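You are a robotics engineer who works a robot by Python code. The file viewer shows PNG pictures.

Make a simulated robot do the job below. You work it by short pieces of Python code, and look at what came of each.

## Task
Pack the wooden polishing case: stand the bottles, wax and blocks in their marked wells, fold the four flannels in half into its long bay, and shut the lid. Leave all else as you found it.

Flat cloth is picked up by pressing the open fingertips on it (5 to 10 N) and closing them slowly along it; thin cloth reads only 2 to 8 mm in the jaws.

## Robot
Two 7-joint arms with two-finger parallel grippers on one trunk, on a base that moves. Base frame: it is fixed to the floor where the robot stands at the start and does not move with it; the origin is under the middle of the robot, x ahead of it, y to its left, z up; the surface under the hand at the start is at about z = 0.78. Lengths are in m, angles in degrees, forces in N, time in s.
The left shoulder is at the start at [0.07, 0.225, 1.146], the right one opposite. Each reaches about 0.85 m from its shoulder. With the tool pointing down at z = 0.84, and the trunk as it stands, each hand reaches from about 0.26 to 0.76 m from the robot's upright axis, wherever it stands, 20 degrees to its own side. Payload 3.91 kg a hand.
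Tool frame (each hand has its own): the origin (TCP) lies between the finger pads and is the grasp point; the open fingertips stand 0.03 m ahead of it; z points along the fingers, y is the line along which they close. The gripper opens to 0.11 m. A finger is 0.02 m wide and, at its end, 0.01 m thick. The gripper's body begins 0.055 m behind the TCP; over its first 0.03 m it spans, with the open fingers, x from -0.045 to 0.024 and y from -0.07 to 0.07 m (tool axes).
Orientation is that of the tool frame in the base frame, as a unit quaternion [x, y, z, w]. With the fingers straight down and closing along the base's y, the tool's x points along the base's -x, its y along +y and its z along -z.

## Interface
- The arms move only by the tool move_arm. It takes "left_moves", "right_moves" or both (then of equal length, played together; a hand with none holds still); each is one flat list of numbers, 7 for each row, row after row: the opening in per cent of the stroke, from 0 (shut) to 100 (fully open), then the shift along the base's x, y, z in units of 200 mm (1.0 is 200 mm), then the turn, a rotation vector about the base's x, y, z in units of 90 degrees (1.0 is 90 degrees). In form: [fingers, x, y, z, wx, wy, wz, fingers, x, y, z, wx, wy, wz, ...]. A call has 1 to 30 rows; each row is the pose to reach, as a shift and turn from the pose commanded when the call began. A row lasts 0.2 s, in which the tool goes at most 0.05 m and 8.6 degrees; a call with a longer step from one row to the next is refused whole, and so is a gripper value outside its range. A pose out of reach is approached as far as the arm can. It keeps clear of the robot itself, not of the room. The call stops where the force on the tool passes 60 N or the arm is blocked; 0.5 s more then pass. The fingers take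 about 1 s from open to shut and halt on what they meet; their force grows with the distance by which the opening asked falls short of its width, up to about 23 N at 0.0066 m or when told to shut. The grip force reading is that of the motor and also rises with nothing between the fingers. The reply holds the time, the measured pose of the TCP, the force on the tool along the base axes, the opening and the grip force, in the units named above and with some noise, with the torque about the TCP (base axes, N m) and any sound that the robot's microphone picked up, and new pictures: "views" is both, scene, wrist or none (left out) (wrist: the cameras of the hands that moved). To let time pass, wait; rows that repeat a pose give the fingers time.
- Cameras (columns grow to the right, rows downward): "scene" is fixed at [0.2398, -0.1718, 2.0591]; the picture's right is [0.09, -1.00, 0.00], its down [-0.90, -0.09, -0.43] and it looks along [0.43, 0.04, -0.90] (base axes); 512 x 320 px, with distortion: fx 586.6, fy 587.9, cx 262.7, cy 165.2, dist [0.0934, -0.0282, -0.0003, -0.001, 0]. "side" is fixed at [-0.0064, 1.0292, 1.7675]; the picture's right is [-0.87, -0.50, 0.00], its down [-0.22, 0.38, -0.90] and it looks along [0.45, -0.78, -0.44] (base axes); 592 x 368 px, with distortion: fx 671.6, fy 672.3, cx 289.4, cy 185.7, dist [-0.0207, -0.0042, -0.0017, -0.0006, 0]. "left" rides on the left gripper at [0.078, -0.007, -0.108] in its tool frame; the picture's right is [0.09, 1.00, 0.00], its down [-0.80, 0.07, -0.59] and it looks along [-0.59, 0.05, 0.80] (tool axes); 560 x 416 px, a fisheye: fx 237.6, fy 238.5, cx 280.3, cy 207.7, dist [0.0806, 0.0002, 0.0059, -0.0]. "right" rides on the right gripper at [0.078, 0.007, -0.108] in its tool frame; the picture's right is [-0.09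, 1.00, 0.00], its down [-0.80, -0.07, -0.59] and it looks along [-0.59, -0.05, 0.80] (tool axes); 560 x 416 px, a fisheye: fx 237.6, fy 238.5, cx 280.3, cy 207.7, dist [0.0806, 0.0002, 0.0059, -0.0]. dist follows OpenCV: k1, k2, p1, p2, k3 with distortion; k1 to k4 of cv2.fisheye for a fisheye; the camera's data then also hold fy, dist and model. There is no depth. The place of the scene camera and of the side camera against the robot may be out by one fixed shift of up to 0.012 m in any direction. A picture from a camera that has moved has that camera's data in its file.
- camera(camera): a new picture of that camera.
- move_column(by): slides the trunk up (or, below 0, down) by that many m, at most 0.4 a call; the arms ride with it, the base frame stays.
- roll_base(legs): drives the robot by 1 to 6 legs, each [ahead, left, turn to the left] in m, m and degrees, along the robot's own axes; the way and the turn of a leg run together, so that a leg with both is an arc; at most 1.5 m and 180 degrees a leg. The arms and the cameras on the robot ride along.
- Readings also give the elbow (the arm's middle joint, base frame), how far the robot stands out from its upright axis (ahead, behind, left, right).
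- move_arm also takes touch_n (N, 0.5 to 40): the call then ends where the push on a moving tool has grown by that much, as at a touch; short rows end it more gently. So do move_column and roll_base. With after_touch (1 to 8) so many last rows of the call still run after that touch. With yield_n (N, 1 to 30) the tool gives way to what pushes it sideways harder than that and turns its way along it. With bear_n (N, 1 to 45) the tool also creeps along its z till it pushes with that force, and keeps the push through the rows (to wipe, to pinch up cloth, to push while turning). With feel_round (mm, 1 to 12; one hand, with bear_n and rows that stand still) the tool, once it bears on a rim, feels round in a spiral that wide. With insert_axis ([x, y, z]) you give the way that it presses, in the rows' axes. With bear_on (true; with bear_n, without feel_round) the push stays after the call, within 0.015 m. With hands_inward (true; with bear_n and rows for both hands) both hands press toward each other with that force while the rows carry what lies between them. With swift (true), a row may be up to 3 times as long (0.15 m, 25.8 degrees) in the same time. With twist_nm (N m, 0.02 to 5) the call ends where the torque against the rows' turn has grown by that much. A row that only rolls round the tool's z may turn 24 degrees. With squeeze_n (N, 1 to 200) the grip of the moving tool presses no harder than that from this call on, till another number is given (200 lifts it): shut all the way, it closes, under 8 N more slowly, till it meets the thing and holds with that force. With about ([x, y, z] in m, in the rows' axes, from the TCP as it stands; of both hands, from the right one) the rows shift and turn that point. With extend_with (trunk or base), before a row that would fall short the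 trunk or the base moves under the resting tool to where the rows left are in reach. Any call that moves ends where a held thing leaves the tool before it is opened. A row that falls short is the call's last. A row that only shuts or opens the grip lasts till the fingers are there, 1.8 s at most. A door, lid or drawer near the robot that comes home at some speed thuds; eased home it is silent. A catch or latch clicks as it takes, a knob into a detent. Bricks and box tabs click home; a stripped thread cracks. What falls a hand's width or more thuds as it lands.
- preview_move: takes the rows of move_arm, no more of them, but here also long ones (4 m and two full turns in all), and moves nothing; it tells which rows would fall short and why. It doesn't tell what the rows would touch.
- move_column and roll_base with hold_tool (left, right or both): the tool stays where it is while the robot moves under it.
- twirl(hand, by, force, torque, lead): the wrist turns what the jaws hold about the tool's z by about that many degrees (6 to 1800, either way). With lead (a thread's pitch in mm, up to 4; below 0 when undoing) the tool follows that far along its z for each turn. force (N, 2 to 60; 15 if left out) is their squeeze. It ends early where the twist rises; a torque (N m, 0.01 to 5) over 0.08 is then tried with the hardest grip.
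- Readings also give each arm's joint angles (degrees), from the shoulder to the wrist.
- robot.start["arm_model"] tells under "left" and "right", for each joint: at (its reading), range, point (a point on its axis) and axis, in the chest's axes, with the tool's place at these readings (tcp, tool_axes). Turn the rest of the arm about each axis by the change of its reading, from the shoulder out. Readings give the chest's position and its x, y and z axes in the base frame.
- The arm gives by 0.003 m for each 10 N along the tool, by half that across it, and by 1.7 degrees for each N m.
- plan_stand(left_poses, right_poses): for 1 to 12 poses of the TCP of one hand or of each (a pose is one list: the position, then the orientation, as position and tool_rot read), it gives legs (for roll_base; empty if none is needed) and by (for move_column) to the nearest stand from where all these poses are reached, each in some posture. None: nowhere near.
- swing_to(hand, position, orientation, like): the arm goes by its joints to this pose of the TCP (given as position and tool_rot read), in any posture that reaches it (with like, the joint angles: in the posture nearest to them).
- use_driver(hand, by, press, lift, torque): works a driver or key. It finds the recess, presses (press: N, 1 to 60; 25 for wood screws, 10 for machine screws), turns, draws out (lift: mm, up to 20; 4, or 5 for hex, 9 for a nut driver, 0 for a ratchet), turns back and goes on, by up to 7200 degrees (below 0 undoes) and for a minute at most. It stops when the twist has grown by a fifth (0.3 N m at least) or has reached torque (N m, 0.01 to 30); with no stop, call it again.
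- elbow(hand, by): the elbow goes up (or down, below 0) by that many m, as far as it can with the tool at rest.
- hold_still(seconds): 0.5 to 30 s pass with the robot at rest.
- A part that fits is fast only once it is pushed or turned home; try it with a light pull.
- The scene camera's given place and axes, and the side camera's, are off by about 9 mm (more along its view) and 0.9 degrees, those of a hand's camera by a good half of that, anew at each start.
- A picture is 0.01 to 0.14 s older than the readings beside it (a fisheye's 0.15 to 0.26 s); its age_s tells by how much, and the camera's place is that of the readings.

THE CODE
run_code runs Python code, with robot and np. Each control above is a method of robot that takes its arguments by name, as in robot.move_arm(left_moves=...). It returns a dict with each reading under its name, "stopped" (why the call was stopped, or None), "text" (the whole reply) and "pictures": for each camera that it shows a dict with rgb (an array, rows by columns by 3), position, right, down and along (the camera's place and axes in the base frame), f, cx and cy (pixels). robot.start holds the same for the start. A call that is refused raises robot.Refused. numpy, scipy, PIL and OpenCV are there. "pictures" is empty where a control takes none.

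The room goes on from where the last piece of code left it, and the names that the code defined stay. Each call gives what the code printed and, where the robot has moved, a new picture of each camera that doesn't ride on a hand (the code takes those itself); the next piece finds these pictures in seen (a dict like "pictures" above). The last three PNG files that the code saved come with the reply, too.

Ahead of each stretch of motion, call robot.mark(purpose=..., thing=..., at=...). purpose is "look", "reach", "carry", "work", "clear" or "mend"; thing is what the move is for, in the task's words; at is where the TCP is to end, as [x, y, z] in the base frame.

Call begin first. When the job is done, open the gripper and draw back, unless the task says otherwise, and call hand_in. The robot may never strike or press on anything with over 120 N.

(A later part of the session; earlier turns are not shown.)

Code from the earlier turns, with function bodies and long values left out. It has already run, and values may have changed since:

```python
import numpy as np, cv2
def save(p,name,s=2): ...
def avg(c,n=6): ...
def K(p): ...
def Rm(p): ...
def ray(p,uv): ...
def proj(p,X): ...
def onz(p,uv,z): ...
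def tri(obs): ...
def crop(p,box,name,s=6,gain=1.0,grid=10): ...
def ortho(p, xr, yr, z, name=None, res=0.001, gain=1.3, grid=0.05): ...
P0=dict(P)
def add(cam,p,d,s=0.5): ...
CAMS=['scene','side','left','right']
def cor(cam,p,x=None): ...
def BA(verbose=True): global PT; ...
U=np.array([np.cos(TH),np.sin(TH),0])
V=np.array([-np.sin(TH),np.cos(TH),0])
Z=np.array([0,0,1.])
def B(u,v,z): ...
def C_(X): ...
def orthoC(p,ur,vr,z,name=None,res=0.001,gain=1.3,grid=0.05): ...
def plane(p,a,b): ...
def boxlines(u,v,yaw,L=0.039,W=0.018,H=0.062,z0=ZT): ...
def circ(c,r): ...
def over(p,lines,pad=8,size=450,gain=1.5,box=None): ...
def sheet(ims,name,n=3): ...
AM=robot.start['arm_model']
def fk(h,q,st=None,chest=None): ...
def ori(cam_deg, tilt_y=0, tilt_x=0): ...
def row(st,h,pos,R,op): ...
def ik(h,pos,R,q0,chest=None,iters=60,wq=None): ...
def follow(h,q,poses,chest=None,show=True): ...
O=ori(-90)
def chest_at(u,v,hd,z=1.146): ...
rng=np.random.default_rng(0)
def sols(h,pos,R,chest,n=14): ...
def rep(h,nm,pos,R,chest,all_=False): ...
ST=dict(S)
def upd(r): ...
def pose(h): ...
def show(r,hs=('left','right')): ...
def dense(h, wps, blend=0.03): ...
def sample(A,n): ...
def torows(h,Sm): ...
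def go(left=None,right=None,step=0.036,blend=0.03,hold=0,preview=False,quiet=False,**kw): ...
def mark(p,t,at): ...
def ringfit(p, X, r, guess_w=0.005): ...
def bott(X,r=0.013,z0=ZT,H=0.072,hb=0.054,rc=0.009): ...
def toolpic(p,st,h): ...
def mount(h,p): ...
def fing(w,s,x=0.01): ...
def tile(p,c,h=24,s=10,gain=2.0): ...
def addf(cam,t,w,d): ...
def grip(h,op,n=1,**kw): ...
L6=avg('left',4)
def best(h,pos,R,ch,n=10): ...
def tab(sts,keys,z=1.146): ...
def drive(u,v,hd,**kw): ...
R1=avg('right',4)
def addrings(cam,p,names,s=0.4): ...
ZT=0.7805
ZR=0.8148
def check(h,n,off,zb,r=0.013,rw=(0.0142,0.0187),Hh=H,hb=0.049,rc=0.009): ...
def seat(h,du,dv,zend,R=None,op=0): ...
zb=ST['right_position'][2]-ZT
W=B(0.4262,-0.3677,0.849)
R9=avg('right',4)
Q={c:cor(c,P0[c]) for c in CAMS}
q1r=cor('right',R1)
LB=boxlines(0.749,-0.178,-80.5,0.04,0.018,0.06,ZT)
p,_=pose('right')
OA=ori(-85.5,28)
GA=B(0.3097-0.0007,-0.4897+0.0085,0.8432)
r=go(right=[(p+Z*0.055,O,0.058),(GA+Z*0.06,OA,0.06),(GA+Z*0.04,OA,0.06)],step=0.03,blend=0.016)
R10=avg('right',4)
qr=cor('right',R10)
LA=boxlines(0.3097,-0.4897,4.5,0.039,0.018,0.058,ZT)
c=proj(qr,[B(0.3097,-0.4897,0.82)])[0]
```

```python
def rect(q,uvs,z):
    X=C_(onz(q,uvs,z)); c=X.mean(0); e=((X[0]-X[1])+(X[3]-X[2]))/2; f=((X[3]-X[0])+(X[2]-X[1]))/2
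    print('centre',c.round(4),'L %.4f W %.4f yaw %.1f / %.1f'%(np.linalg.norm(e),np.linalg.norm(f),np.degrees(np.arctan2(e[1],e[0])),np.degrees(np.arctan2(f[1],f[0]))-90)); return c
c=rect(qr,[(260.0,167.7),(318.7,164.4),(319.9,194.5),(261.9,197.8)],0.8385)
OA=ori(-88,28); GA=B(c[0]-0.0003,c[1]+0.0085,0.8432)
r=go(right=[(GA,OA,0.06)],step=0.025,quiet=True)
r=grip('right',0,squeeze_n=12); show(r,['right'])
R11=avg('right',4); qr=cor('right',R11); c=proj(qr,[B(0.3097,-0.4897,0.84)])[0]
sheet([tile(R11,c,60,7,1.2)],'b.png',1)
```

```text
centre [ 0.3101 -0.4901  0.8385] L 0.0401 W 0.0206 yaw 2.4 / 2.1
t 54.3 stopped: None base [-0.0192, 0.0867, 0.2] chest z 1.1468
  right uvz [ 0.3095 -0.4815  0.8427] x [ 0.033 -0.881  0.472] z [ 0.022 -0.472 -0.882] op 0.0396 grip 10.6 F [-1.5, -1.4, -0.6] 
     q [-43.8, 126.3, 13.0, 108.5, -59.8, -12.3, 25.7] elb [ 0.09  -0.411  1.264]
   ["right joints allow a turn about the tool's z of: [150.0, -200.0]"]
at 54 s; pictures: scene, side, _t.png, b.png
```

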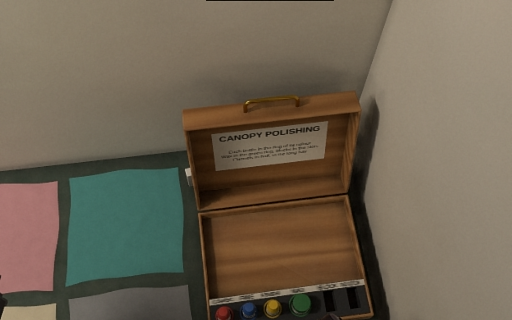

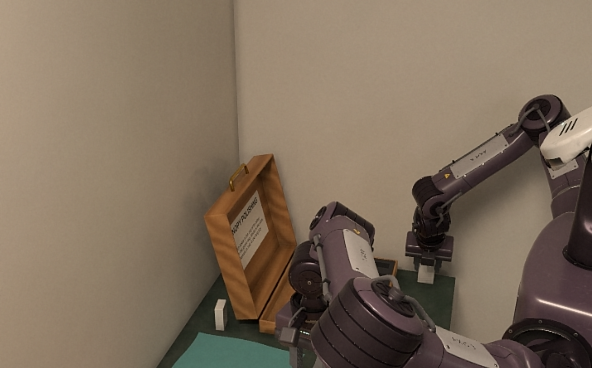

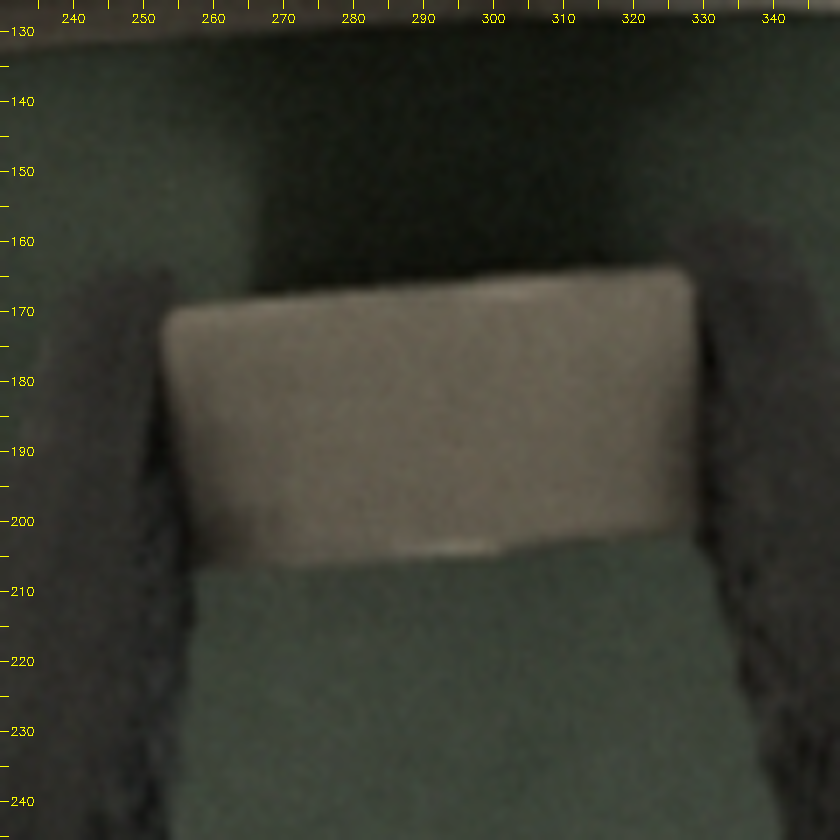

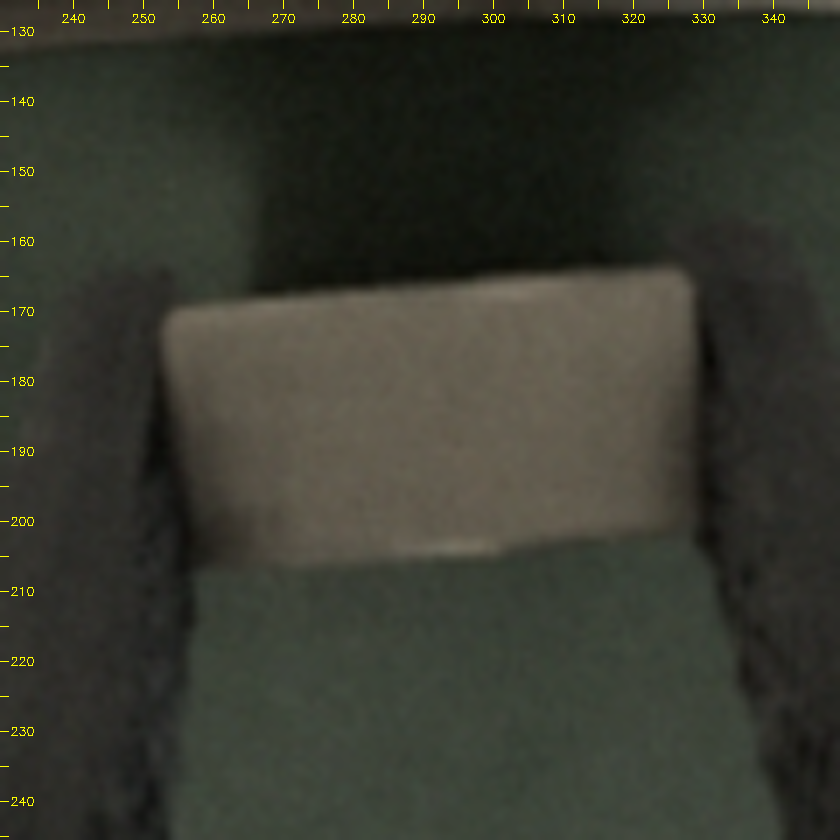

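```python
c=rect(qr,[(252.4,169.6),(329,163.3),(329.7,201.4),(256.3,207.3)],0.8385)
t,R=pose('right'); offA=R.inv().apply(B(*c)-t); print(C_(R.apply(offA)))
orthoC(cor('right',R10),(0.37,0.48),(-0.54,-0.38),ZR,'b.png',0.0002,2.6,0.01)
OS=ori(-90,28); zb=t[2]-ZT
W=B(0.4258,-0.4803,0)-OS.apply(offA); W[2]=0.850; mark('carry','block',W)
r=go(right=[(t+Z*0.056,OA,0),(W+Z*0.05,OS,0),(W+Z*0.034,OS,0)],step=0.03,blend=0.016)
R12=avg('right',5); qr=cor('right',R12)
orthoC(qr,(0.37,0.48),(-0.54,-0.38),ZR,'a.png',0.0002,2.6,0.01)
t,R=pose('right'); print('block',C_(t+R.apply(offA)).round(4))
sheet([tile(R12,(290,186),60,7,1.8)],'c.png',1)
```

```text
centre [ 0.3091 -0.4901  0.8385] L 0.0389 W 0.0196 yaw 2.0 / 0.8
[-0.00041821 -0.00861066 -0.0042    ]
t 56.3 stopped: None base [-0.0192, 0.0867, 0.2] chest z 1.1459
  right uvz [ 0.4267 -0.4718  0.8848] x [ 0.001 -0.884  0.468] z [ 0.    -0.468 -0.884] op 0.0396 grip 11.1 F [-0.1, -0.7, 0.4] 
     q [-56.5, 142.1, 28.4, 86.6, -65.2, 3.0, 26.1] elb [ 0.176 -0.368  1.265]
   ["right joints allow a turn about the tool's z of: [150.0, -200.0]"]
block [ 0.4259 -0.4804  0.8806]
at 56 s; pictures: scene, side, a.png, _t.png, c.png
```

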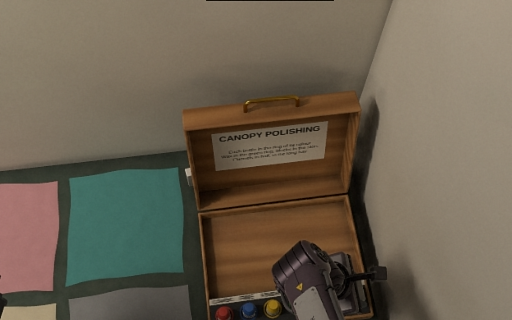

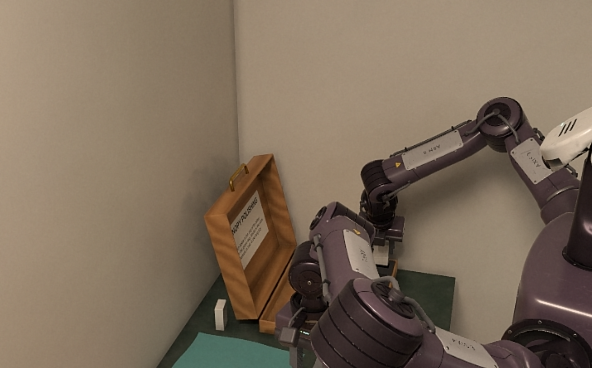

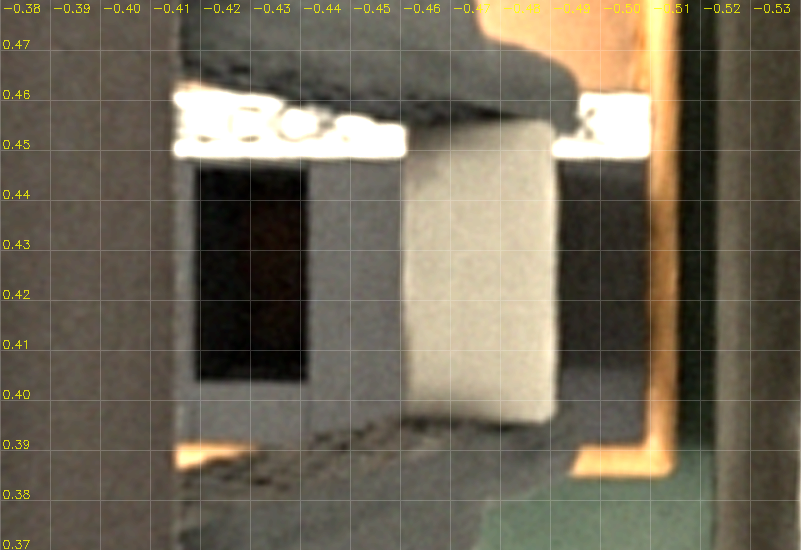

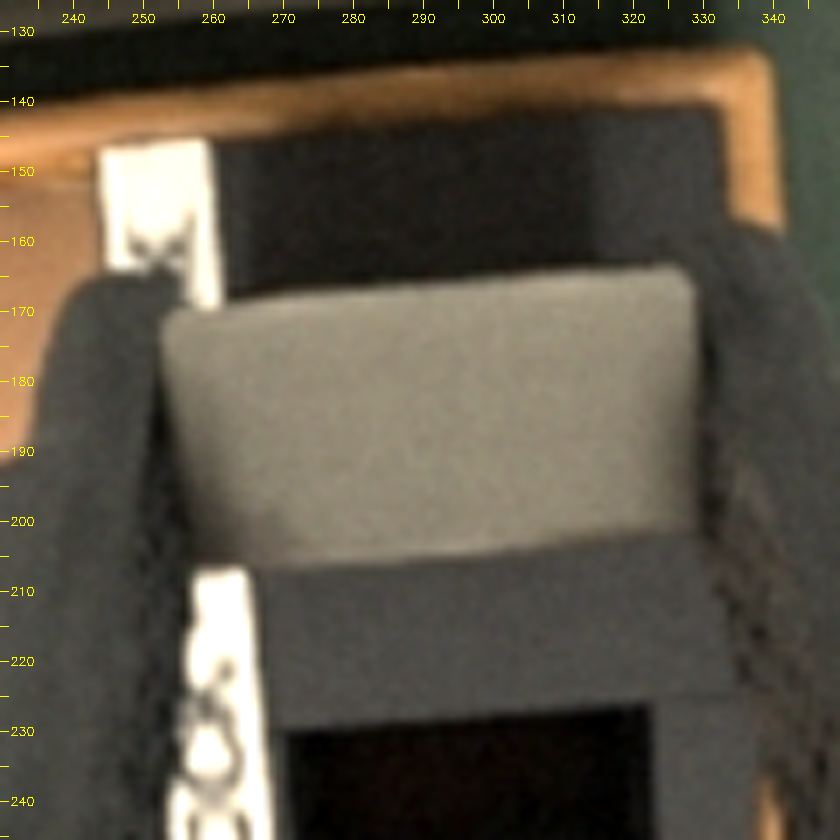

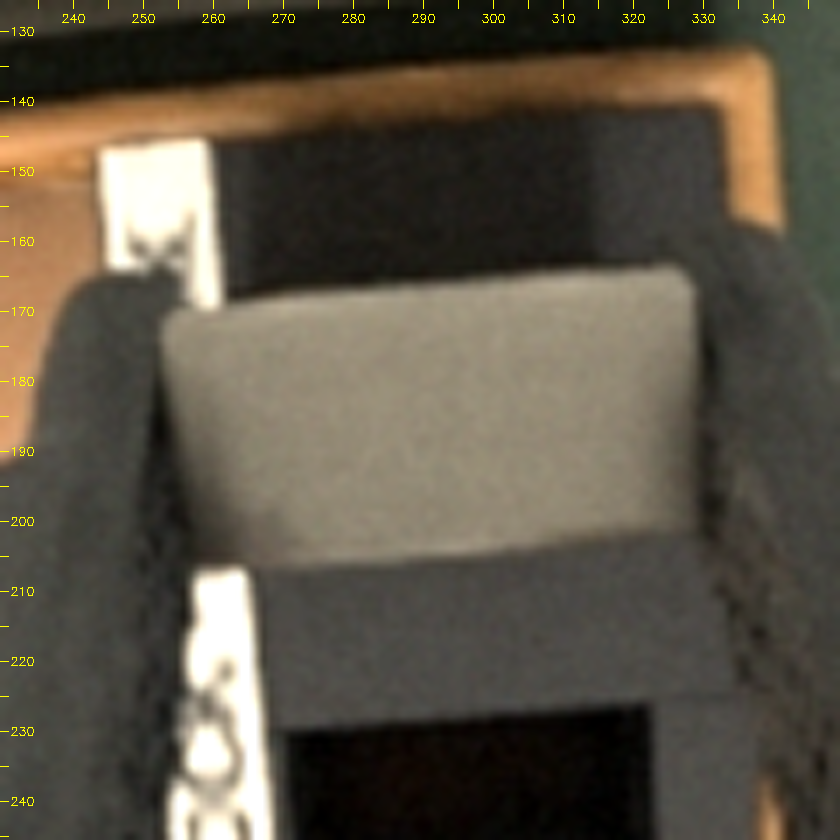

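```python
r=seat('right',-0.0008,0.0002,0.8455,OS)
R13=avg('right',3); save(R13,'a.png')
```

```text
t 58.6 stopped: stopped in row 7 (right hand): the force on the tool changed by as much as was asked; the commanded pose now lies on the row's line, as far along as the tool got base [-0.0191, 0.0866, 0.2] chest z 1.1458
  right uvz [ 0.4265 -0.4722  0.8507] x [-0.001 -0.884  0.468] z [-0.    -0.468 -0.884] op 0.0396 grip 11.2 F [-1.6, 0.2, 0.9] 
     q [-61.1, 142.9, 28.1, 85.0, -62.1, 1.5, 27.8] elb [ 0.188 -0.368  1.249]
   ["right joints allow a turn about the tool's z of: [140.0, -200.0]", "stopped in row 7 (right hand): the force on the tool changed by as much as was asked; the commanded pose now lies on the row's line, as far along as the tool got"]
at 59 s; pictures: scene, side, a.png
```

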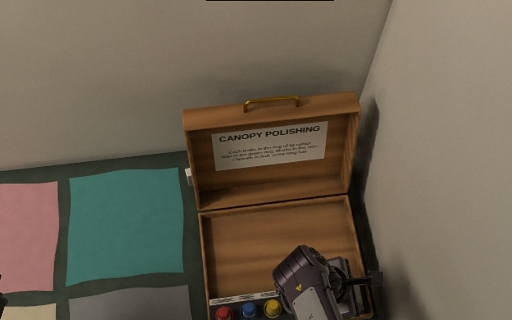

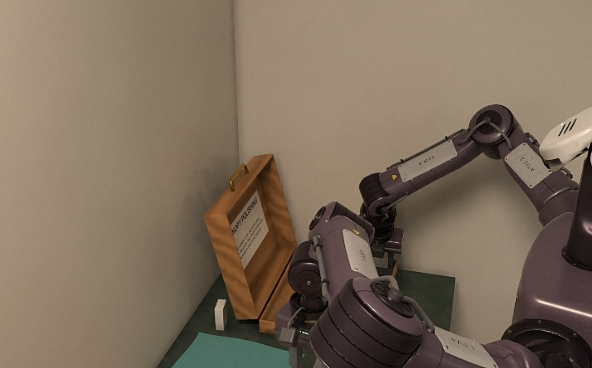

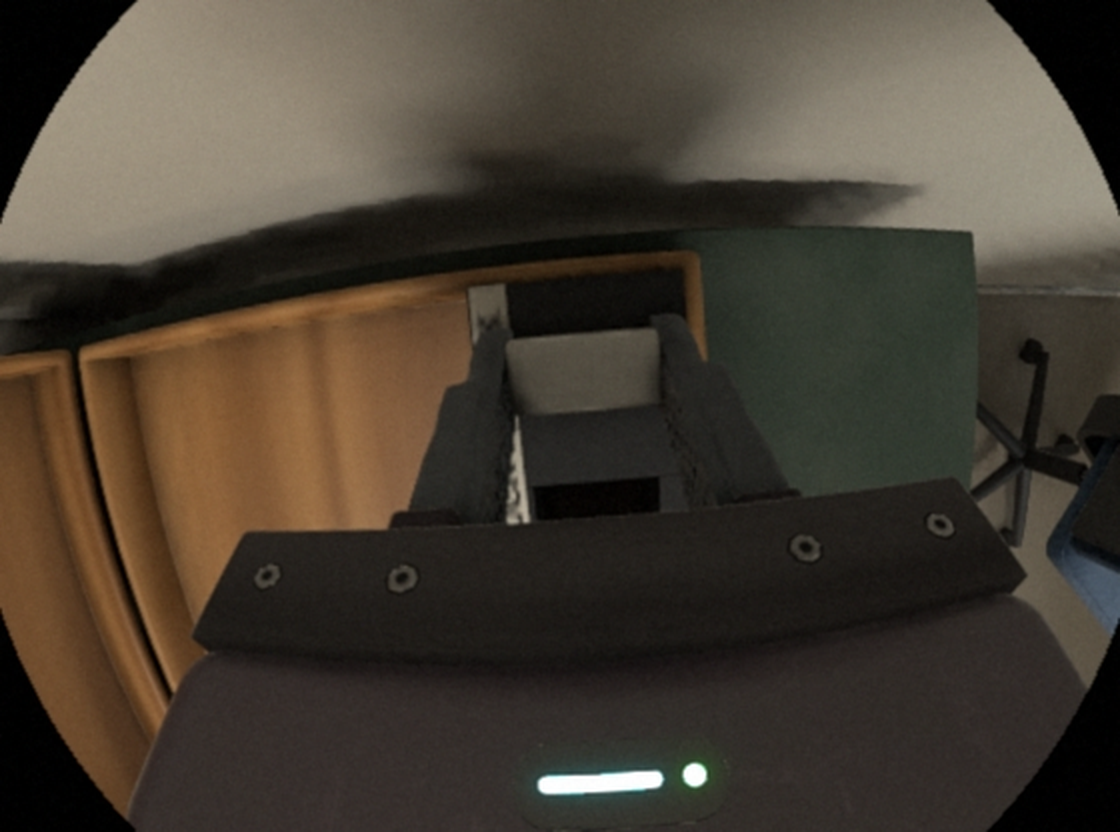

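```python
for n in('lBL','lRL','lBR','lRR','cFL','cFR','cNR'): print(n,C_(PT[n]).round(4))
HINGE=np.array([0.656,0.8155]); LIDA=np.radians(104.6)
def boxd(p,lo,hi): d=np.maximum(np.maximum(lo-p,p-hi),0); return np.linalg.norm(d,axis=-1)
def lidd(P,ang=None):
    a=LIDA if ang is None else ang
    e=np.array([-np.cos(a),np.sin(a)]); n=np.array([np.sin(a),np.cos(a)]); d=P[:,[0,2]]-HINGE
    L=np.c_[d@e,P[:,1],d@n]
    return np.minimum(boxd(L,np.array([0,-0.516,0]),np.array([0.272,-0.177,0.053])),boxd(L,np.array([0.27,-0.40,0.02]),np.array([0.305,-0.29,0.035])))
GP=np.array([[x,y,z,0] for x in(-0.045,0.024) for y in(-0.07,0,0.07) for z in(-0.055,-0.085)]+[[0.083,0,-0.113,0.025],[0,0,-0.12,0.045]]+[[0,y,z,0.008] for y in(-0.02,0.02) for z in (0.022,-0.02)])
def spheres(h,q,ch):
    t,R,pts,ax=fk(h,q,chest=ch); P=[t+R@g[:3] for g in GP]; r=list(GP[:,3])
    for s in np.linspace(0,1,5): P.append(pts[3]+(pts[4]-pts[3])*s); r.append(0.06 if s==0 else 0.055 if s==1 else 0.04)
    P.append(pts[5]); r.append(0.055); P.append((pts[1]+pts[3])/2); r.append(0.055)
    return C_(np.array(P)),np.array(r)
def clear(h,q,ch):
    P,r=spheres(h,q,ch)
    return dict(wall=(P[:,1]+0.555-r).min(),far=(0.83-P[:,0]-r).min(),lid=(lidd(P)-r).min(),items=(boxd(P,np.array([0.405,-0.5,0.78]),np.array([0.446,-0.19,0.858]))-r).min(),table=(boxd(P,np.array([0.235,-0.53,0.7]),np.array([0.83,0.9,0.781]))-r).min())
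def fmt(d): return ' '.join('%s %.3f'%kv for kv in d.items())
def mins(ds): return {k:min(d[k] for d in ds) for k in ds[0]}
ch1=chest_at(0.003,0.089,-14); chG=chest_at(0.085,0.09,-5)
OB=ori(-80.5,45); GB=B(0.7465,-0.163,0.839)
for nm,ps,Rs in[('a',B(0.42,-0.40,0.98),ori(-90,28)),('b',B(0.36,-0.38,0.98),ori(-90,28)),('c',B(0.42,-0.33,1.0),ori(-90,28))]:
    qa=follow('right',ST['right_joint angles'],[(nm,ps,Rs)],ch1)
    for pe in(B(0.72,-0.08,0.93),B(0.60,-0.10,0.98),B(0.5,-0.15,1.0)):
        ss=sols('right',pe,OB,chG)
        for s in sorted(ss,key=lambda x:x[2][2])[::max(1,len(ss)//2)]:
            path=[qa+(s[1]-qa)*t for t in np.linspace(0,1,25)]; T=np.array([fk('right',q,chest=chG)[0] for q in path])
            d=T[-1]-T[0]; d/=np.linalg.norm(d); dev=np.linalg.norm(np.cross(T-T[0],d),axis=1).max()
            print('   ',C_(pe).round(2),s[1].round(0),'dev %.2f sink %.2f'%(dev,min(T[0,2],T[-1,2])-T[:,2].min()),fmt(mins([clear('right',q,chG) for q in path])))
```

```text
lBL [ 0.7731 -0.1771  1.0652]
lRL [ 0.7219 -0.1774  1.0769]
lBR [ 0.7721 -0.5148  1.0648]
lRR [ 0.7216 -0.5149  1.0775]
cFL [ 0.6546 -0.1761  0.8151]
cFR [ 0.6538 -0.515   0.8145]
cNR [ 0.3849 -0.514   0.8146]
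a err 0.000 [-45. 146.  34.  95. -77.  10.  32.] elb [ 0.16 -0.34  1.32] vmin -0.36 j5 [ 0.41 -0.27  1.21]
    [ 0.72 -0.08  0.93] [  77.  -14.  -24.   14.  -79. -115.   -7.] dev 0.30 sink 0.23 wall -0.191 far 0.045 lid -0.051 items 0.000 table -0.010
    [ 0.72 -0.08  0.93] [  77.  -14.  -24.   14.  -79. -115.   -7.] dev 0.30 sink 0.23 wall -0.191 far 0.045 lid -0.051 items 0.000 table -0.010
    [ 0.6  -0.1   0.98] [ 127.  -13. -142.   82.  -84.   27.   55.] dev 0.25 sink 0.21 wall -0.032 far 0.165 lid 0.070 items -0.025 table -0.008
    [ 0.6  -0.1   0.98] [ 128.  -13. -142.   82.  -84.   28.   55.] dev 0.25 sink 0.21 wall -0.031 far 0.165 lid 0.070 items -0.025 table -0.008
    [ 0.5  -0.15  1.  ] [ 140.    1. -135.  113.  -84.   24.   68.] dev 0.21 sink 0.13 wall -0.001 far 0.188 lid 0.070 items -0.008 table 0.038
    [ 0.5  -0.15  1.  ] [ 140.    1. -136.  113.  -83.   24.   68.] dev 0.21 sink 0.13 wall -0.000 far 0.188 lid 0.070 items -0.008 table 0.038
b err 0.000 [-38. 139.  34. 111. -80.   7.  38.] elb [ 0.12 -0.36  1.32] vmin -0.37 j5 [ 0.35 -0.25  1.21]
    [ 0.72 -0.08  0.93] [  77.  -14.  -24.   15.  -79. -115.   -8.] dev 0.29 sink 0.20 wall -0.134 far 0.044 lid -0.052 items 0.000 table -0.008
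    [ 0.72 -0.08  0.93] [ 85. -17. -39.   3. -80. -98.  -6.] dev 0.31 sink 0.22 wall -0.134 far 0.045 lid -0.049 items 0.000 table -0.008
    [ 0.6  -0.1   0.98] [ 127.  -13. -142.   82.  -84.   27.   55.] dev 0.22 sink 0.18 wall 0.031 far 0.165 lid 0.088 items -0.025 table -0.008
    [ 0.6  -0.1   0.98] [ 127.  -13. -142.   82.  -84.   27.   55.] dev 0.22 sink 0.18 wall 0.032 far 0.165 lid 0.088 items -0.025 table -0.008
    [ 0.6  -0.1   0.98] [ 128.  -13. -142.   82.  -83.   28.   55.] dev 0.22 sink 0.18 wall 0.032 far 0.165 lid 0.088 items -0.025 table -0.008
    [ 0.5  -0.15  1.  ] [ 139.    2. -135.  113.  -84.   24.   68.] dev 0.13 sink 0.11 wall 0.056 far 0.251 lid 0.131 items -0.008 table 0.059
    [ 0.5  -0.15  1.  ] [ 140.    1. -136.  113.  -83.   24.   68.] dev 0.13 sink 0.11 wall 0.056 far 0.251 lid 0.131 items -0.008 table 0.059
c err 0.011 [-46. 147.  45. 101. -84.  11.  39.] elb [ 0.17 -0.34  1.32] vmin -0.36 j5 [ 0.4  -0.2   1.23]
    [ 0.72 -0.08  0.93] [  77.  -14.  -24.   15.  -79. -115.   -8.] dev 0.35 sink 0.22 wall -0.175 far 0.045 lid -0.049 items 0.000 table -0.008
    [ 0.6  -0.1   0.98] [ 127.  -13. -142.   82.  -84.   27.   55.] dev 0.22 sink 0.18 wall 0.002 far 0.165 lid 0.085 items -0.024 table -0.008
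    [ 0.6  -0.1   0.98] [ 128.  -13. -142.   82.  -84.   28.   55.] dev 0.22 sink 0.18 wall 0.002 far 0.165 lid 0.086 items -0.024 table -0.008
    [ 0.5  -0.15  1.  ] [ 139.    2. -135.  113.  -84.   24.   68.] dev 0.21 sink 0.12 wall 0.033 far 0.204 lid 0.090 items -0.001 table 0.066
    [ 0.5  -0.15  1.  ] [ 140.    1. -136.  113.  -83.   24.   68.] dev 0.21 sink 0.12 wall 0.034 far 0.204 lid 0.090 items -0.001 table 0.067
    [ 0.5  -0.15  1.  ] [ 141.    0. -136.  113.  -82.   25.   68.] dev 0.21 sink 0.12 wall 0.034 far 0.204 lid 0.090 items -0.000 table 0.068
at 59 s; pictures: none, as the robot has not moved
```

```python
def swingeval(qa,qb,ch):
    path=[qa+(qb-qa)*t for t in np.linspace(0,1,21)]; T=np.array([fk('right',q,chest=ch)[0] for q in path])
    d=T[-1]-T[0]; L=np.linalg.norm(d); d/=L; dev=np.linalg.norm(np.cross(T-T[0],d),axis=1).max()
    return dev,min(T[0,2],T[-1,2])-T[:,2].min(),np.linalg.norm(np.diff(T,axis=0),axis=1).sum()/L,mins([clear('right',q,ch) for q in path])
ends=[(B(0.42,-0.25,1.0),ori(-85,20)),(B(0.45,-0.2,1.0),ori(-82,30)),(B(0.5,-0.15,1.02),ori(-80.5,35)),(B(0.55,-0.1,1.0),ori(-80.5,35))]
ES=[(pe,sols('right',pe,Re,chG)) for pe,Re in ends]
for nm,ps,Rs in[('a',B(0.31,-0.40,0.93),ori(-90,15)),('b',B(0.30,-0.36,0.93),ori(-90,0)),('c',B(0.27,-0.38,0.93),ori(-90,10))]:
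    qa=follow('right',ST['right_joint angles'],[('up',B(0.426,-0.46,0.91),OS),(nm,ps,Rs)],ch1); print(C_(fk('right',qa,chest=chG)[0]).round(2))
    for pe,ss in ES:
        ss=sorted([s for s in ss if s[1][2]<-60],key=lambda x:x[2][2])
        for s in ss[:1]+ss[-1:]:
            e=swingeval(qa,s[1],chG); print('   ',C_(pe).round(2),s[1].round(0),'dev %.2f sink %.2f len %.2f'%e[:3],fmt(e[3]))
```

```text
up err 0.000 [-54. 143.  29.  87. -68.   5.  26.] elb [ 0.17 -0.36  1.28] vmin -0.36 j5 [ 0.42 -0.33  1.14]
a err 0.000 [-32. 121.  25. 115. -76.   6.  29.] elb [ 0.05 -0.41  1.28] vmin -0.41 j5 [ 0.31 -0.33  1.18]
[ 0.46 -0.34  0.93]
    [ 0.42 -0.25  1.  ] [ 154.   47. -142.  132.  -84.   20.   54.] dev 0.12 sink 0.03 len 3.47 wall 0.056 far 0.295 lid 0.161 items 0.009 table 0.085
    [ 0.42 -0.25  1.  ] [ 156.   46. -144.  132.  -82.   20.   54.] dev 0.13 sink 0.03 len 3.56 wall 0.056 far 0.295 lid 0.161 items 0.008 table 0.085
    [ 0.45 -0.2   1.  ] [ 145.   28. -133.  127.  -84.   20.   64.] dev 0.12 sink 0.05 len 3.18 wall 0.056 far 0.295 lid 0.161 items -0.002 table 0.075
    [ 0.45 -0.2   1.  ] [ 147.   26. -136.  128.  -80.   21.   65.] dev 0.13 sink 0.05 len 3.31 wall 0.056 far 0.295 lid 0.161 items -0.002 table 0.075
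    [ 0.5  -0.15  1.02] [ 142.   12. -132.  114.  -84.   26.   62.] dev 0.15 sink 0.06 len 2.70 wall 0.056 far 0.263 lid 0.145 items -0.008 table 0.065
    [ 0.5  -0.15  1.02] [ 144.   10. -134.  114.  -80.   27.   63.] dev 0.15 sink 0.05 len 2.79 wall 0.056 far 0.263 lid 0.143 items -0.008 table 0.066
    [ 0.55 -0.1   1.  ] [ 134.    1. -132.   98.  -84.   27.   60.] dev 0.16 sink 0.08 len 2.40 wall 0.056 far 0.213 lid 0.122 items -0.008 table 0.038
    [ 0.55 -0.1   1.  ] [ 137.   -2. -136.   99.  -78.   30.   61.] dev 0.17 sink 0.08 len 2.50 wall 0.056 far 0.213 lid 0.122 items -0.008 table 0.041
up err 0.000 [-54. 143.  29.  87. -68.   5.  26.] elb [ 0.17 -0.36  1.28] vmin -0.36 j5 [ 0.42 -0.33  1.14]
b err 0.000 [-30. 114.  28. 116. -77.  16.  25.] elb [ 0.02 -0.43  1.25] vmin -0.43 j5 [ 0.29 -0.34  1.19]
[ 0.45 -0.31  0.93]
    [ 0.42 -0.25  1.  ] [ 154.   47. -142.  132.  -84.   20.   54.] dev 0.13 sink 0.02 len 3.95 wall 0.056 far 0.309 lid 0.173 items 0.022 table 0.099
    [ 0.42 -0.25  1.  ] [ 156.   46. -144.  132.  -82.   20.   54.] dev 0.14 sink 0.02 len 4.08 wall 0.056 far 0.309 lid 0.173 items 0.022 table 0.098
    [ 0.45 -0.2   1.  ] [ 145.   28. -133.  127.  -84.   20.   64.] dev 0.13 sink 0.03 len 3.57 wall 0.056 far 0.309 lid 0.173 items 0.014 table 0.091
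    [ 0.45 -0.2   1.  ] [ 147.   26. -136.  128.  -80.   21.   65.] dev 0.14 sink 0.03 len 3.75 wall 0.056 far 0.309 lid 0.172 items 0.015 table 0.092
    [ 0.5  -0.15  1.02] [ 142.   12. -132.  114.  -84.   26.   62.] dev 0.16 sink 0.04 len 2.82 wall 0.056 far 0.263 lid 0.152 items 0.009 table 0.085
    [ 0.5  -0.15  1.02] [ 144.   10. -134.  114.  -80.   27.   63.] dev 0.17 sink 0.04 len 2.94 wall 0.056 far 0.263 lid 0.150 items 0.010 table 0.087
    [ 0.55 -0.1   1.  ] [ 134.    1. -132.   98.  -84.   27.   60.] dev 0.17 sink 0.06 len 2.43 wall 0.056 far 0.213 lid 0.129 items -0.008 table 0.062
    [ 0.55 -0.1   1.  ] [ 137.   -2. -136.   99.  -78.   30.   61.] dev 0.18 sink 0.06 len 2.56 wall 0.056 far 0.213 lid 0.131 items -0.007 table 0.066
up err 0.000 [-54. 143.  29.  87. -68.   5.  26.] elb [ 0.17 -0.36  1.28] vmin -0.36 j5 [ 0.42 -0.33  1.14]
c err 0.000 [-23. 111.  21. 123. -82.   6.  28.] elb [ 0.01 -0.43  1.25] vmin -0.43 j5 [ 0.27 -0.33  1.19]
[ 0.42 -0.33  0.93]
    [ 0.42 -0.25  1.  ] [ 154.   47. -142.  132.  -84.   20.   54.] dev 0.13 sink 0.03 len 3.36 wall 0.056 far 0.331 lid 0.193 items 0.017 table 0.091
    [ 0.42 -0.25  1.  ] [ 156.   46. -144.  132.  -82.   20.   54.] dev 0.13 sink 0.03 len 3.47 wall 0.056 far 0.331 lid 0.192 items 0.016 table 0.091
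    [ 0.45 -0.2   1.  ] [ 145.   28. -133.  127.  -84.   20.   64.] dev 0.13 sink 0.04 len 2.93 wall 0.056 far 0.312 lid 0.181 items 0.007 table 0.083
    [ 0.45 -0.2   1.  ] [ 147.   26. -136.  128.  -80.   21.   65.] dev 0.14 sink 0.04 len 3.08 wall 0.056 far 0.312 lid 0.180 items 0.008 table 0.083
    [ 0.5  -0.15  1.02] [ 142.   12. -132.  114.  -84.   26.   62.] dev 0.16 sink 0.04 len 2.39 wall 0.056 far 0.263 lid 0.160 items 0.001 table 0.078
    [ 0.5  -0.15  1.02] [ 144.   10. -134.  114.  -80.   27.   63.] dev 0.17 sink 0.04 len 2.49 wall 0.056 far 0.263 lid 0.160 items 0.002 table 0.079
    [ 0.55 -0.1   1.  ] [ 134.    1. -132.   98.  -84.   27.   60.] dev 0.17 sink 0.06 len 2.08 wall 0.056 far 0.213 lid 0.133 items -0.008 table 0.057
    [ 0.55 -0.1   1.  ] [ 137.   -2. -136.   99.  -78.   30.   61.] dev 0.18 sink 0.06 len 2.20 wall 0.056 far 0.213 lid 0.133 items -0.008 table 0.060
at 59 s; pictures: none, as the robot has not moved
```

```python
def sols2(h,pos,R,chest,n=24):
    lo,hi=np.array(AM[h]['range']).T; out=[]
    for k in range(n):
        t=k/(n-1)
        q0=np.array([-10+150*t,15+35*np.sin(np.pi*t),20-155*t,70,-70*t,-100+150*t,rng.uniform(-150,150)])+rng.normal(0,10,7)
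        q,e=ik(h,pos,R,np.clip(q0,lo,hi),chest,60)
        if e<1e-3 and q[1]<95 and not any(np.abs(q-o[1]).max()<8 for o in out): out.append((min((q-lo).min(),(hi-q).min()),q,C_(fk(h,q,chest=chest)[2][3])))
    return sorted(out,key=lambda x:x[2][2])
def lst(h,nm,p,R,ch):
    print(h,nm)
    for s in sols2(h,p,R,ch): print('   m%.0f'%s[0],s[1].round(0),s[2].round(2))
OS1=ori(0,45); GS1=B(0.41,-0.4303,0.847)
lst('right','B',GB,OB,chG); lst('right','B+',GB+V*0.06+Z*0.03,OB,chG)
lst('right','s1 1.25',GS1,OS1,chest_at(0.085,0.09,-5,1.25))
for st in[(0.1,0.02,-30,1.146),(0.1,0.02,-40,1.146),(0.12,0.0,-32,1.22)]:
    print(st); ch=chest_at(*st); lst('left','B',GB,OB,ch); lst('left','s1',GS1,OS1,ch)
```

```text
right B
   m16 [ 58.   4. -54.  43.  10. -99. -86.] [ 0.39 -0.16  1.  ]
   m16 [ 58.   3. -56.  42.  20. -99. -95.] [ 0.39 -0.16  1.  ]
   m17 [ 61.   3. -46.  40. -28. -98. -54.] [ 0.4  -0.16  1.01]
   m18 [ 63.   2. -46.  35. -39. -97. -44.] [ 0.4  -0.16  1.02]
   m21 [ 69.  -2. -49.  24. -53. -91. -30.] [ 0.42 -0.14  1.05]
   m0 [ 78. -11. -62.   2. -59. -74. -23.] [ 0.42 -0.09  1.1 ]
   m2 [ 81. -21. 108.  15.  58.  61. 155.] [ 0.42 -0.08  1.1 ]
right B+
   m11 [  62.   -3.  -52.   41.   -2. -104.  -75.] [ 0.4  -0.13  1.02]
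   m12 [  63.   -4.  -47.   38.  -19. -103.  -60.] [ 0.4  -0.13  1.02]
   m13 [  66.   -6.  -44.   32.  -36. -102.  -45.] [ 0.41 -0.12  1.04]
   m12 [ 74. -11. -46.  15. -52. -94. -30.] [ 0.42 -0.09  1.08]
   m1 [ 84. -22. 122.  10.  54.  76. 152.] [ 0.42 -0.07  1.11]
   m0 [ 80. -16. -52.   2. -53. -84. -28.] [ 0.42 -0.07  1.11]
right s1 1.25
   m11 [ 37. -12.  83. 103.  64. -97.  28.] [ 0.32 -0.11  1.02]
   m7 [ 42. -16.  91. 106.  39. -95.  46.] [ 0.33 -0.09  1.03]
   m28 [ -38.   30.   41.  105.  -50.  -15. -142.] [-0.03 -0.29  1.04]
   m9 [ 53. -14. 116. 106. -38. -95. 100.] [ 0.37 -0.11  1.07]
   m12 [ -54.   47.   35.  107.  -31.   -6. -128.] [-0.04 -0.35  1.12]
(0.1, 0.02, -30, 1.146)
left B
   m0 [  38.   -2.   27.   65.  -79.  -65. -172.] [0.44 0.08 0.92]
   m1 [ 40. -13.  42.  68. -72. -79. 171.] [0.42 0.03 0.93]
   m0 [ 40. -23.  47.  76. -46. -87. 141.] [ 0.39 -0.    0.94]
   m13 [  39.   23.  -14.   69.  -71.  -28. -147.] [0.49 0.19 0.95]
   m33 [  58.   43.  -60.   75.  -51.   -1. -124.] [0.54 0.25 1.03]
   m39 [  64.   45.  -71.   76.  -45.    3. -118.] [0.55 0.25 1.05]
   m46 [  73.   46.  -86.   77.  -38.    8. -112.] [0.56 0.25 1.08]
   m29 [  92.   44. -118.   80.  -19.   14.  -96.] [0.57 0.24 1.15]
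   m4 [ 105.   36. -143.   80.   -1.   16.  -80.] [0.57 0.2  1.2 ]
left s1
(0.1, 0.02, -40, 1.146)
left B
   m0 [ 39. -23.  45.  88.  29. -93.  75.] [ 0.37 -0.05  0.94]
   m1 [ 40. -22.  43.  87.  41. -93.  66.] [ 0.38 -0.05  0.94]
   m4 [ 46. -17.  68.  77. -80. -94. 165.] [ 0.42 -0.04  0.95]
   m24 [  33.   49.  -25.   83.  -60.  -10. -130.] [0.53 0.24 0.99]
   m37 [  47.   59.  -52.   86.  -47.   -0. -119.] [0.56 0.26 1.04]
   m42 [  56.   62.  -65.   87.  -42.    3. -115.] [0.56 0.26 1.06]
   m48 [  67.   64.  -81.   88.  -36.    6. -110.] [0.57 0.26 1.09]
   m48 [  80.   64.  -99.   88.  -29.    8. -104.] [0.58 0.26 1.12]
   m24 [  97.   61. -123.   89.  -18.   11.  -96.] [0.58 0.24 1.15]
   m9 [ 106.   57. -138.   90.  -10.   12.  -90.] [0.58 0.23 1.18]
   m0 [ 111.   53. -147.   90.   -4.   13.  -85.] [0.58 0.21 1.2 ]
left s1
   m2 [  52.  -21.  -71.   55.   -7. -105.  -72.] [ 0.38 -0.09  0.98]
   m2 [  52.  -21.  -75.   55.    6. -105.  -82.] [ 0.38 -0.09  0.98]
   m0 [  52.  -23.  -65.   52.  -28. -105.  -55.] [ 0.38 -0.09  0.99]
(0.12, 0.0, -32, 1.22)
left B
   m0 [  26.    8.   15.   69.  -71.  -47. -172.] [0.44 0.12 0.96]
   m1 [ 28.  -6.  35.  69. -71. -65. 171.] [0.42 0.06 0.96]
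   m24 [  30.   33.  -22.   73.  -59.  -17. -148.] [0.5  0.21 1.01]
   m30 [  33.   37.  -32.   74.  -54.  -12. -142.] [0.51 0.23 1.03]
   m43 [  47.   47.  -60.   77.  -41.   -0. -128.] [0.55 0.25 1.08]
   m49 [  55.   49.  -73.   78.  -35.    3. -122.] [0.56 0.25 1.1 ]
   m46 [  72.   50. -101.   80.  -22.    9. -109.] [0.58 0.24 1.15]
   m1 [ 82. -22. 113.  69.  70. -42. -10.] [ 0.48 -0.07  1.18]
   m30 [  82.   48. -117.   81.  -13.   10. -101.] [0.59 0.23 1.18]
   m17 [  90.   45. -130.   81.   -5.   11.  -93.] [0.59 0.21 1.21]
   m1 [  97.   39. -146.   81.    7.   11.  -83.] [0.59 0.18 1.23]
left s1
at 59 s; pictures: none, as the robot has not moved
```

```python
starts=[]
for nm,ps,Rs in[('a',B(0.33,-0.40,0.97),ori(-90,20)),('b',B(0.29,-0.38,0.97),ori(-90,10))]:
    starts.append(follow('right',ST['right_joint angles'],[('up',B(0.426,-0.46,0.91),OS),(nm,ps,Rs)],ch1,show=False))
for pe,Re in[(B(0.72,-0.08,0.89),OB),(B(0.62,-0.10,0.93),OB),(B(0.55,-0.2,0.95),ori(-60,45)),(B(0.52,-0.25,0.97),ori(-45,45)),(B(0.55,-0.25,1.0),ori(-30,45))]:
    ss=[s for s in sols2('right',pe,Re,chG,16) if s[1][5]<-20 and s[1][2]<30]
    print(C_(pe).round(2),len(ss))
    for s in ss[::max(1,len(ss)//3)]:
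        for qa in starts[:2]:
            e=swingeval(qa,s[1],chG); print('   m%.0f'%s[0],s[1].round(0),'dev %.2f sink %.2f len %.2f'%e[:3],fmt(e[3]))
```

```text
[ 0.72 -0.08  0.89] 5
   m3 [  59.   -1.  -49.   52.  -11. -112.  -67.] dev 0.27 sink 0.13 len 2.51 wall -0.051 far 0.044 lid -0.045 items 0.027 table -0.008
   m3 [  59.   -1.  -49.   52.  -11. -112.  -67.] dev 0.27 sink 0.11 len 2.04 wall -0.006 far 0.042 lid -0.045 items 0.050 table -0.008
   m3 [  59.   -1.  -52.   52.   -2. -112.  -74.] dev 0.27 sink 0.13 len 2.50 wall -0.050 far 0.043 lid -0.045 items 0.033 table -0.008
   m3 [  59.   -1.  -52.   52.   -2. -112.  -74.] dev 0.27 sink 0.11 len 2.04 wall -0.004 far 0.041 lid -0.045 items 0.050 table -0.008
   m3 [  59.   -3.  -43.   49.  -26. -112.  -55.] dev 0.27 sink 0.14 len 2.55 wall -0.055 far 0.045 lid -0.045 items 0.017 table -0.008
   m3 [  59.   -3.  -43.   49.  -26. -112.  -55.] dev 0.27 sink 0.12 len 2.07 wall -0.010 far 0.043 lid -0.045 items 0.041 table -0.008
   m2 [  60.   -5.  -37.   45.  -41. -113.  -42.] dev 0.27 sink 0.15 len 2.63 wall -0.061 far 0.045 lid -0.045 items 0.011 table -0.008
   m2 [  60.   -5.  -37.   45.  -41. -113.  -42.] dev 0.27 sink 0.13 len 2.13 wall -0.018 far 0.044 lid -0.045 items 0.032 table -0.008
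   m6 [  71.  -12.  -32.   22.  -70. -109.  -14.] dev 0.28 sink 0.17 len 2.91 wall -0.085 far 0.045 lid -0.045 items 0.001 table -0.008
   m6 [  71.  -12.  -32.   22.  -70. -109.  -14.] dev 0.27 sink 0.15 len 2.33 wall -0.044 far 0.045 lid -0.045 items 0.007 table -0.008
[ 0.62 -0.1   0.93] 0
[ 0.55 -0.2   0.95] 0
[ 0.52 -0.25  0.97] 3
   m2 [  11.    4.   10.  132.  -57. -113. -102.] dev 0.07 sink 0.03 len 2.39 wall 0.056 far 0.260 lid 0.112 items 0.060 table 0.022
   m2 [  11.    4.   10.  132.  -57. -113. -102.] dev 0.08 sink 0.03 len 1.95 wall 0.056 far 0.249 lid 0.104 items 0.062 table 0.022
   m0 [  13.   -2.   13.  131.  -67. -115.  -99.] dev 0.06 sink 0.04 len 2.52 wall 0.056 far 0.265 lid 0.116 items 0.058 table 0.020
   m0 [  13.   -2.   13.  131.  -67. -115.  -99.] dev 0.09 sink 0.03 len 1.96 wall 0.056 far 0.254 lid 0.109 items 0.063 table 0.020
   m3 [ 136.   41. -137.  130.  -81.  -22.   30.] dev 0.12 sink 0.10 len 5.33 wall 0.056 far 0.276 lid 0.133 items -0.008 table 0.051
   m3 [ 136.   41. -137.  130.  -81.  -22.   30.] dev 0.12 sink 0.09 len 3.77 wall 0.056 far 0.276 lid 0.134 items -0.008 table 0.065
[ 0.55 -0.25  1.  ] 4
   m9 [  15.   -1.   15.  131.  -46. -106. -130.] dev 0.08 sink 0.01 len 1.97 wall 0.056 far 0.234 lid 0.096 items 0.085 table 0.022
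   m9 [  15.   -1.   15.  131.  -46. -106. -130.] dev 0.08 sink 0.01 len 1.69 wall 0.056 far 0.224 lid 0.091 items 0.071 table 0.022
   m7 [  19.   -8.   19.  130.  -59. -108. -125.] dev 0.08 sink 0.00 len 2.04 wall 0.056 far 0.240 lid 0.102 items 0.085 table 0.023
   m7 [  19.   -8.   19.  130.  -59. -108. -125.] dev 0.08 sink 0.01 len 1.68 wall 0.056 far 0.231 lid 0.097 items 0.073 table 0.023
   m2 [ 126.   60. -118.  128.  -82.  -29.   -1.] dev 0.07 sink 0.06 len 3.72 wall 0.050 far 0.249 lid 0.114 items 0.017 table 0.094
   m2 [ 126.   60. -118.  128.  -82.  -29.   -1.] dev 0.07 sink 0.05 len 2.32 wall 0.056 far 0.249 lid 0.114 items 0.024 table 0.100
   m1 [ 148.   47. -146.  130.  -65.  -22.    4.] dev 0.11 sink 0.08 len 4.43 wall 0.055 far 0.249 lid 0.110 items 0.002 table 0.075
   m1 [ 148.   47. -146.  130.  -65.  -22.    4.] dev 0.12 sink 0.07 len 3.01 wall 0.056 far 0.249 lid 0.112 items 0.013 table 0.087
at 59 s; pictures: none, as the robot has not moved
```

```python
def ikm(h,pos,R,q0,ch,iters=40):
    # IK with a null-space pull away from the limits
    lo,hi=np.array(AM[h]['range']).T; q,e=ik(h,pos,R,q0,ch,60)
    if e>1e-3: return q,e,-1
    def cost(q): return np.sum(np.exp(-(q-lo)/8)+np.exp(-(hi-q)/8))
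    for it in range(12):
        t,Rc,pts,ax=fk(h,q,chest=ch); J=np.r_[np.cross(ax,t-pts).T,0.3*ax.T]; n=np.linalg.svd(J)[2][-1]
        c=[(cost(q+n*s),s) for s in(-6,0,6)]; s=min(c)[1]
        if s==0: break
        q2,e2=ik(h,pos,R,np.clip(q+n*s,lo,hi),ch,10)
        if e2>1e-3: break
        q=q2
    return q,e,min((q-lo).min(),(hi-q).min())
seedsR={'B':[115,10,-130,60,-65,30,50],'B+':[115,10,-130,60,-65,30,50],'s1':[120,105,-135,105,-30,0,-100],'gr':[110,30,-120,115,-65,5,80]}
poses={'B':(GB,OB),'B+':(GB+V*0.055+Z*0.02,OB),'s1':(GS1,OS1),'gr':(B(0.385,-0.095,0.81),O)}
for z in(1.15,1.22,1.28):
  for st in[(0.10,0.10,0),(0.13,0.10,-5),(0.13,0.16,0),(0.10,0.16,5),(0.13,0.2,-5),(0.13,0.1,5)]:
    ch=chest_at(*st,z); o=[]
    for k,(p,R) in poses.items():
        q,e,m=ikm('right',p,R,seedsR[k],ch); o.append('%s %s'%(k,'--' if m<0 else 'm%.0f %s'%(m,q[[0,1,2,4]].round(0).astype(int).tolist())))
    print(z,st,' | '.join(o))
```

```text
1.15 (0.1, 0.1, 0) B m0 [86, -8, -142, -84] | B+ -- | s1 m20 [58, 127, -104, -2] | gr m6 [102, 55, -123, -69]
1.15 (0.13, 0.1, -5) B m0 [89, -11, -142, -84] | B+ -- | s1 m22 [58, 125, -102, -3] | gr m4 [104, 47, -126, -66]
1.15 (0.13, 0.16, 0) B m3 [96, 8, -139, -81] | B+ m0 [98, 0, -141, -84] | s1 m19 [60, 128, -107, -2] | gr m2 [99, 76, -122, -73]
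1.15 (0.1, 0.16, 5) B m2 [93, 13, -135, -82] | B+ m0 [96, 5, -141, -84] | s1 m17 [61, 130, -109, -1] | gr m4 [101, 82, -123, -74]
1.15 (0.13, 0.2, -5) B m4 [92, 5, -135, -80] | B+ m1 [95, -3, -140, -83] | s1 m28 [60, 119, -101, -6] | gr m6 [102, 77, -123, -73]
1.15 (0.13, 0.1, 5) B m0 [97, 8, -140, -84] | B+ m0 [100, -3, -147, -84] | s1 m16 [37, 131, -108, 22] | gr --
1.22 (0.1, 0.1, 0) B -- | B+ -- | s1 m30 [60, 116, -117, 10] | gr m16 [85, 54, -120, -63]
1.22 (0.13, 0.1, -5) B -- | B+ -- | s1 m30 [59, 114, -115, 8] | gr m14 [84, 49, -120, -64]
1.22 (0.13, 0.16, 0) B m5 [83, 6, -131, -79] | B+ m1 [85, -2, -135, -83] | s1 m27 [63, 118, -120, 9] | gr m11 [77, 73, -114, -64]
1.22 (0.1, 0.16, 5) B m6 [80, 10, -127, -78] | B+ m2 [83, 2, -135, -82] | s1 m24 [64, 120, -123, 10] | gr m13 [74, 78, -111, -63]
1.22 (0.13, 0.2, -5) B m8 [74, 7, -98, -76] | B+ m3 [80, -5, -127, -81] | s1 m32 [63, 110, -115, 5] | gr m15 [79, 74, -114, -63]
1.22 (0.13, 0.1, 5) B m2 [85, 6, -135, -82] | B+ m0 [86, -4, -141, -84] | s1 m22 [57, 123, -125, 18] | gr m9 [76, 64, -116, -65]
1.28 (0.1, 0.1, 0) B -- | B+ -- | s1 m2 [114, 133, -145, -19] | gr m25 [70, 53, -115, -58]
1.28 (0.13, 0.1, -5) B -- | B+ -- | s1 m2 [122, 138, -145, -28] | gr m24 [69, 48, -115, -59]
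1.28 (0.13, 0.16, 0) B m13 [68, 5, -98, -71] | B+ m0 [69, -12, -147, -77] | s1 m6 [112, 132, -141, -22] | gr m21 [56, 70, -103, -56]
1.28 (0.1, 0.16, 5) B -- | B+ -- | s1 m8 [109, 133, -139, -19] | gr m22 [57, 73, -103, -54]
1.28 (0.13, 0.2, -5) B -- | B+ -- | s1 m7 [136, 134, -140, -43] | gr m24 [63, 70, -107, -55]
1.28 (0.13, 0.1, 5) B m6 [67, 6, -98, -78] | B+ m2 [69, -12, -137, -82] | s1 m4 [96, 134, -143, -4] | gr m18 [61, 62, -110, -56]
at 59 s; pictures: none, as the robot has not moved
```

```python
p,_=pose('right'); P1=B(0.195,-0.39,0.95); mark('clear','block',P1)
r=grip('right',0.056)
r=go(right=[(p+Z*0.055+V*0.015,OS,0.056),(P1,O,0.05)],step=0.036,blend=0.02)
R14=avg('right',5); crop(R14,(0,0,560,300),'a.png',3,2.0,20)
```

```text
t 62.1 stopped: None base [-0.0192, 0.0867, 0.2] chest z 1.1461
  right uvz [ 0.1942 -0.3895  0.95  ] x [ 0.004 -1.    -0.001] z [ 0.007  0.001 -1.   ] op 0.0496 grip 0.0 F [0.8, 0.4, -0.8] 
     q [20.4, 125.1, -25.9, 130.9, -65.9, 22.9, 17.4] elb [-0.087 -0.378  1.307]
   ["right joints allow a turn about the tool's z of: [150.0, -190.0]"]
at 62 s; pictures: scene, side, a.png
```

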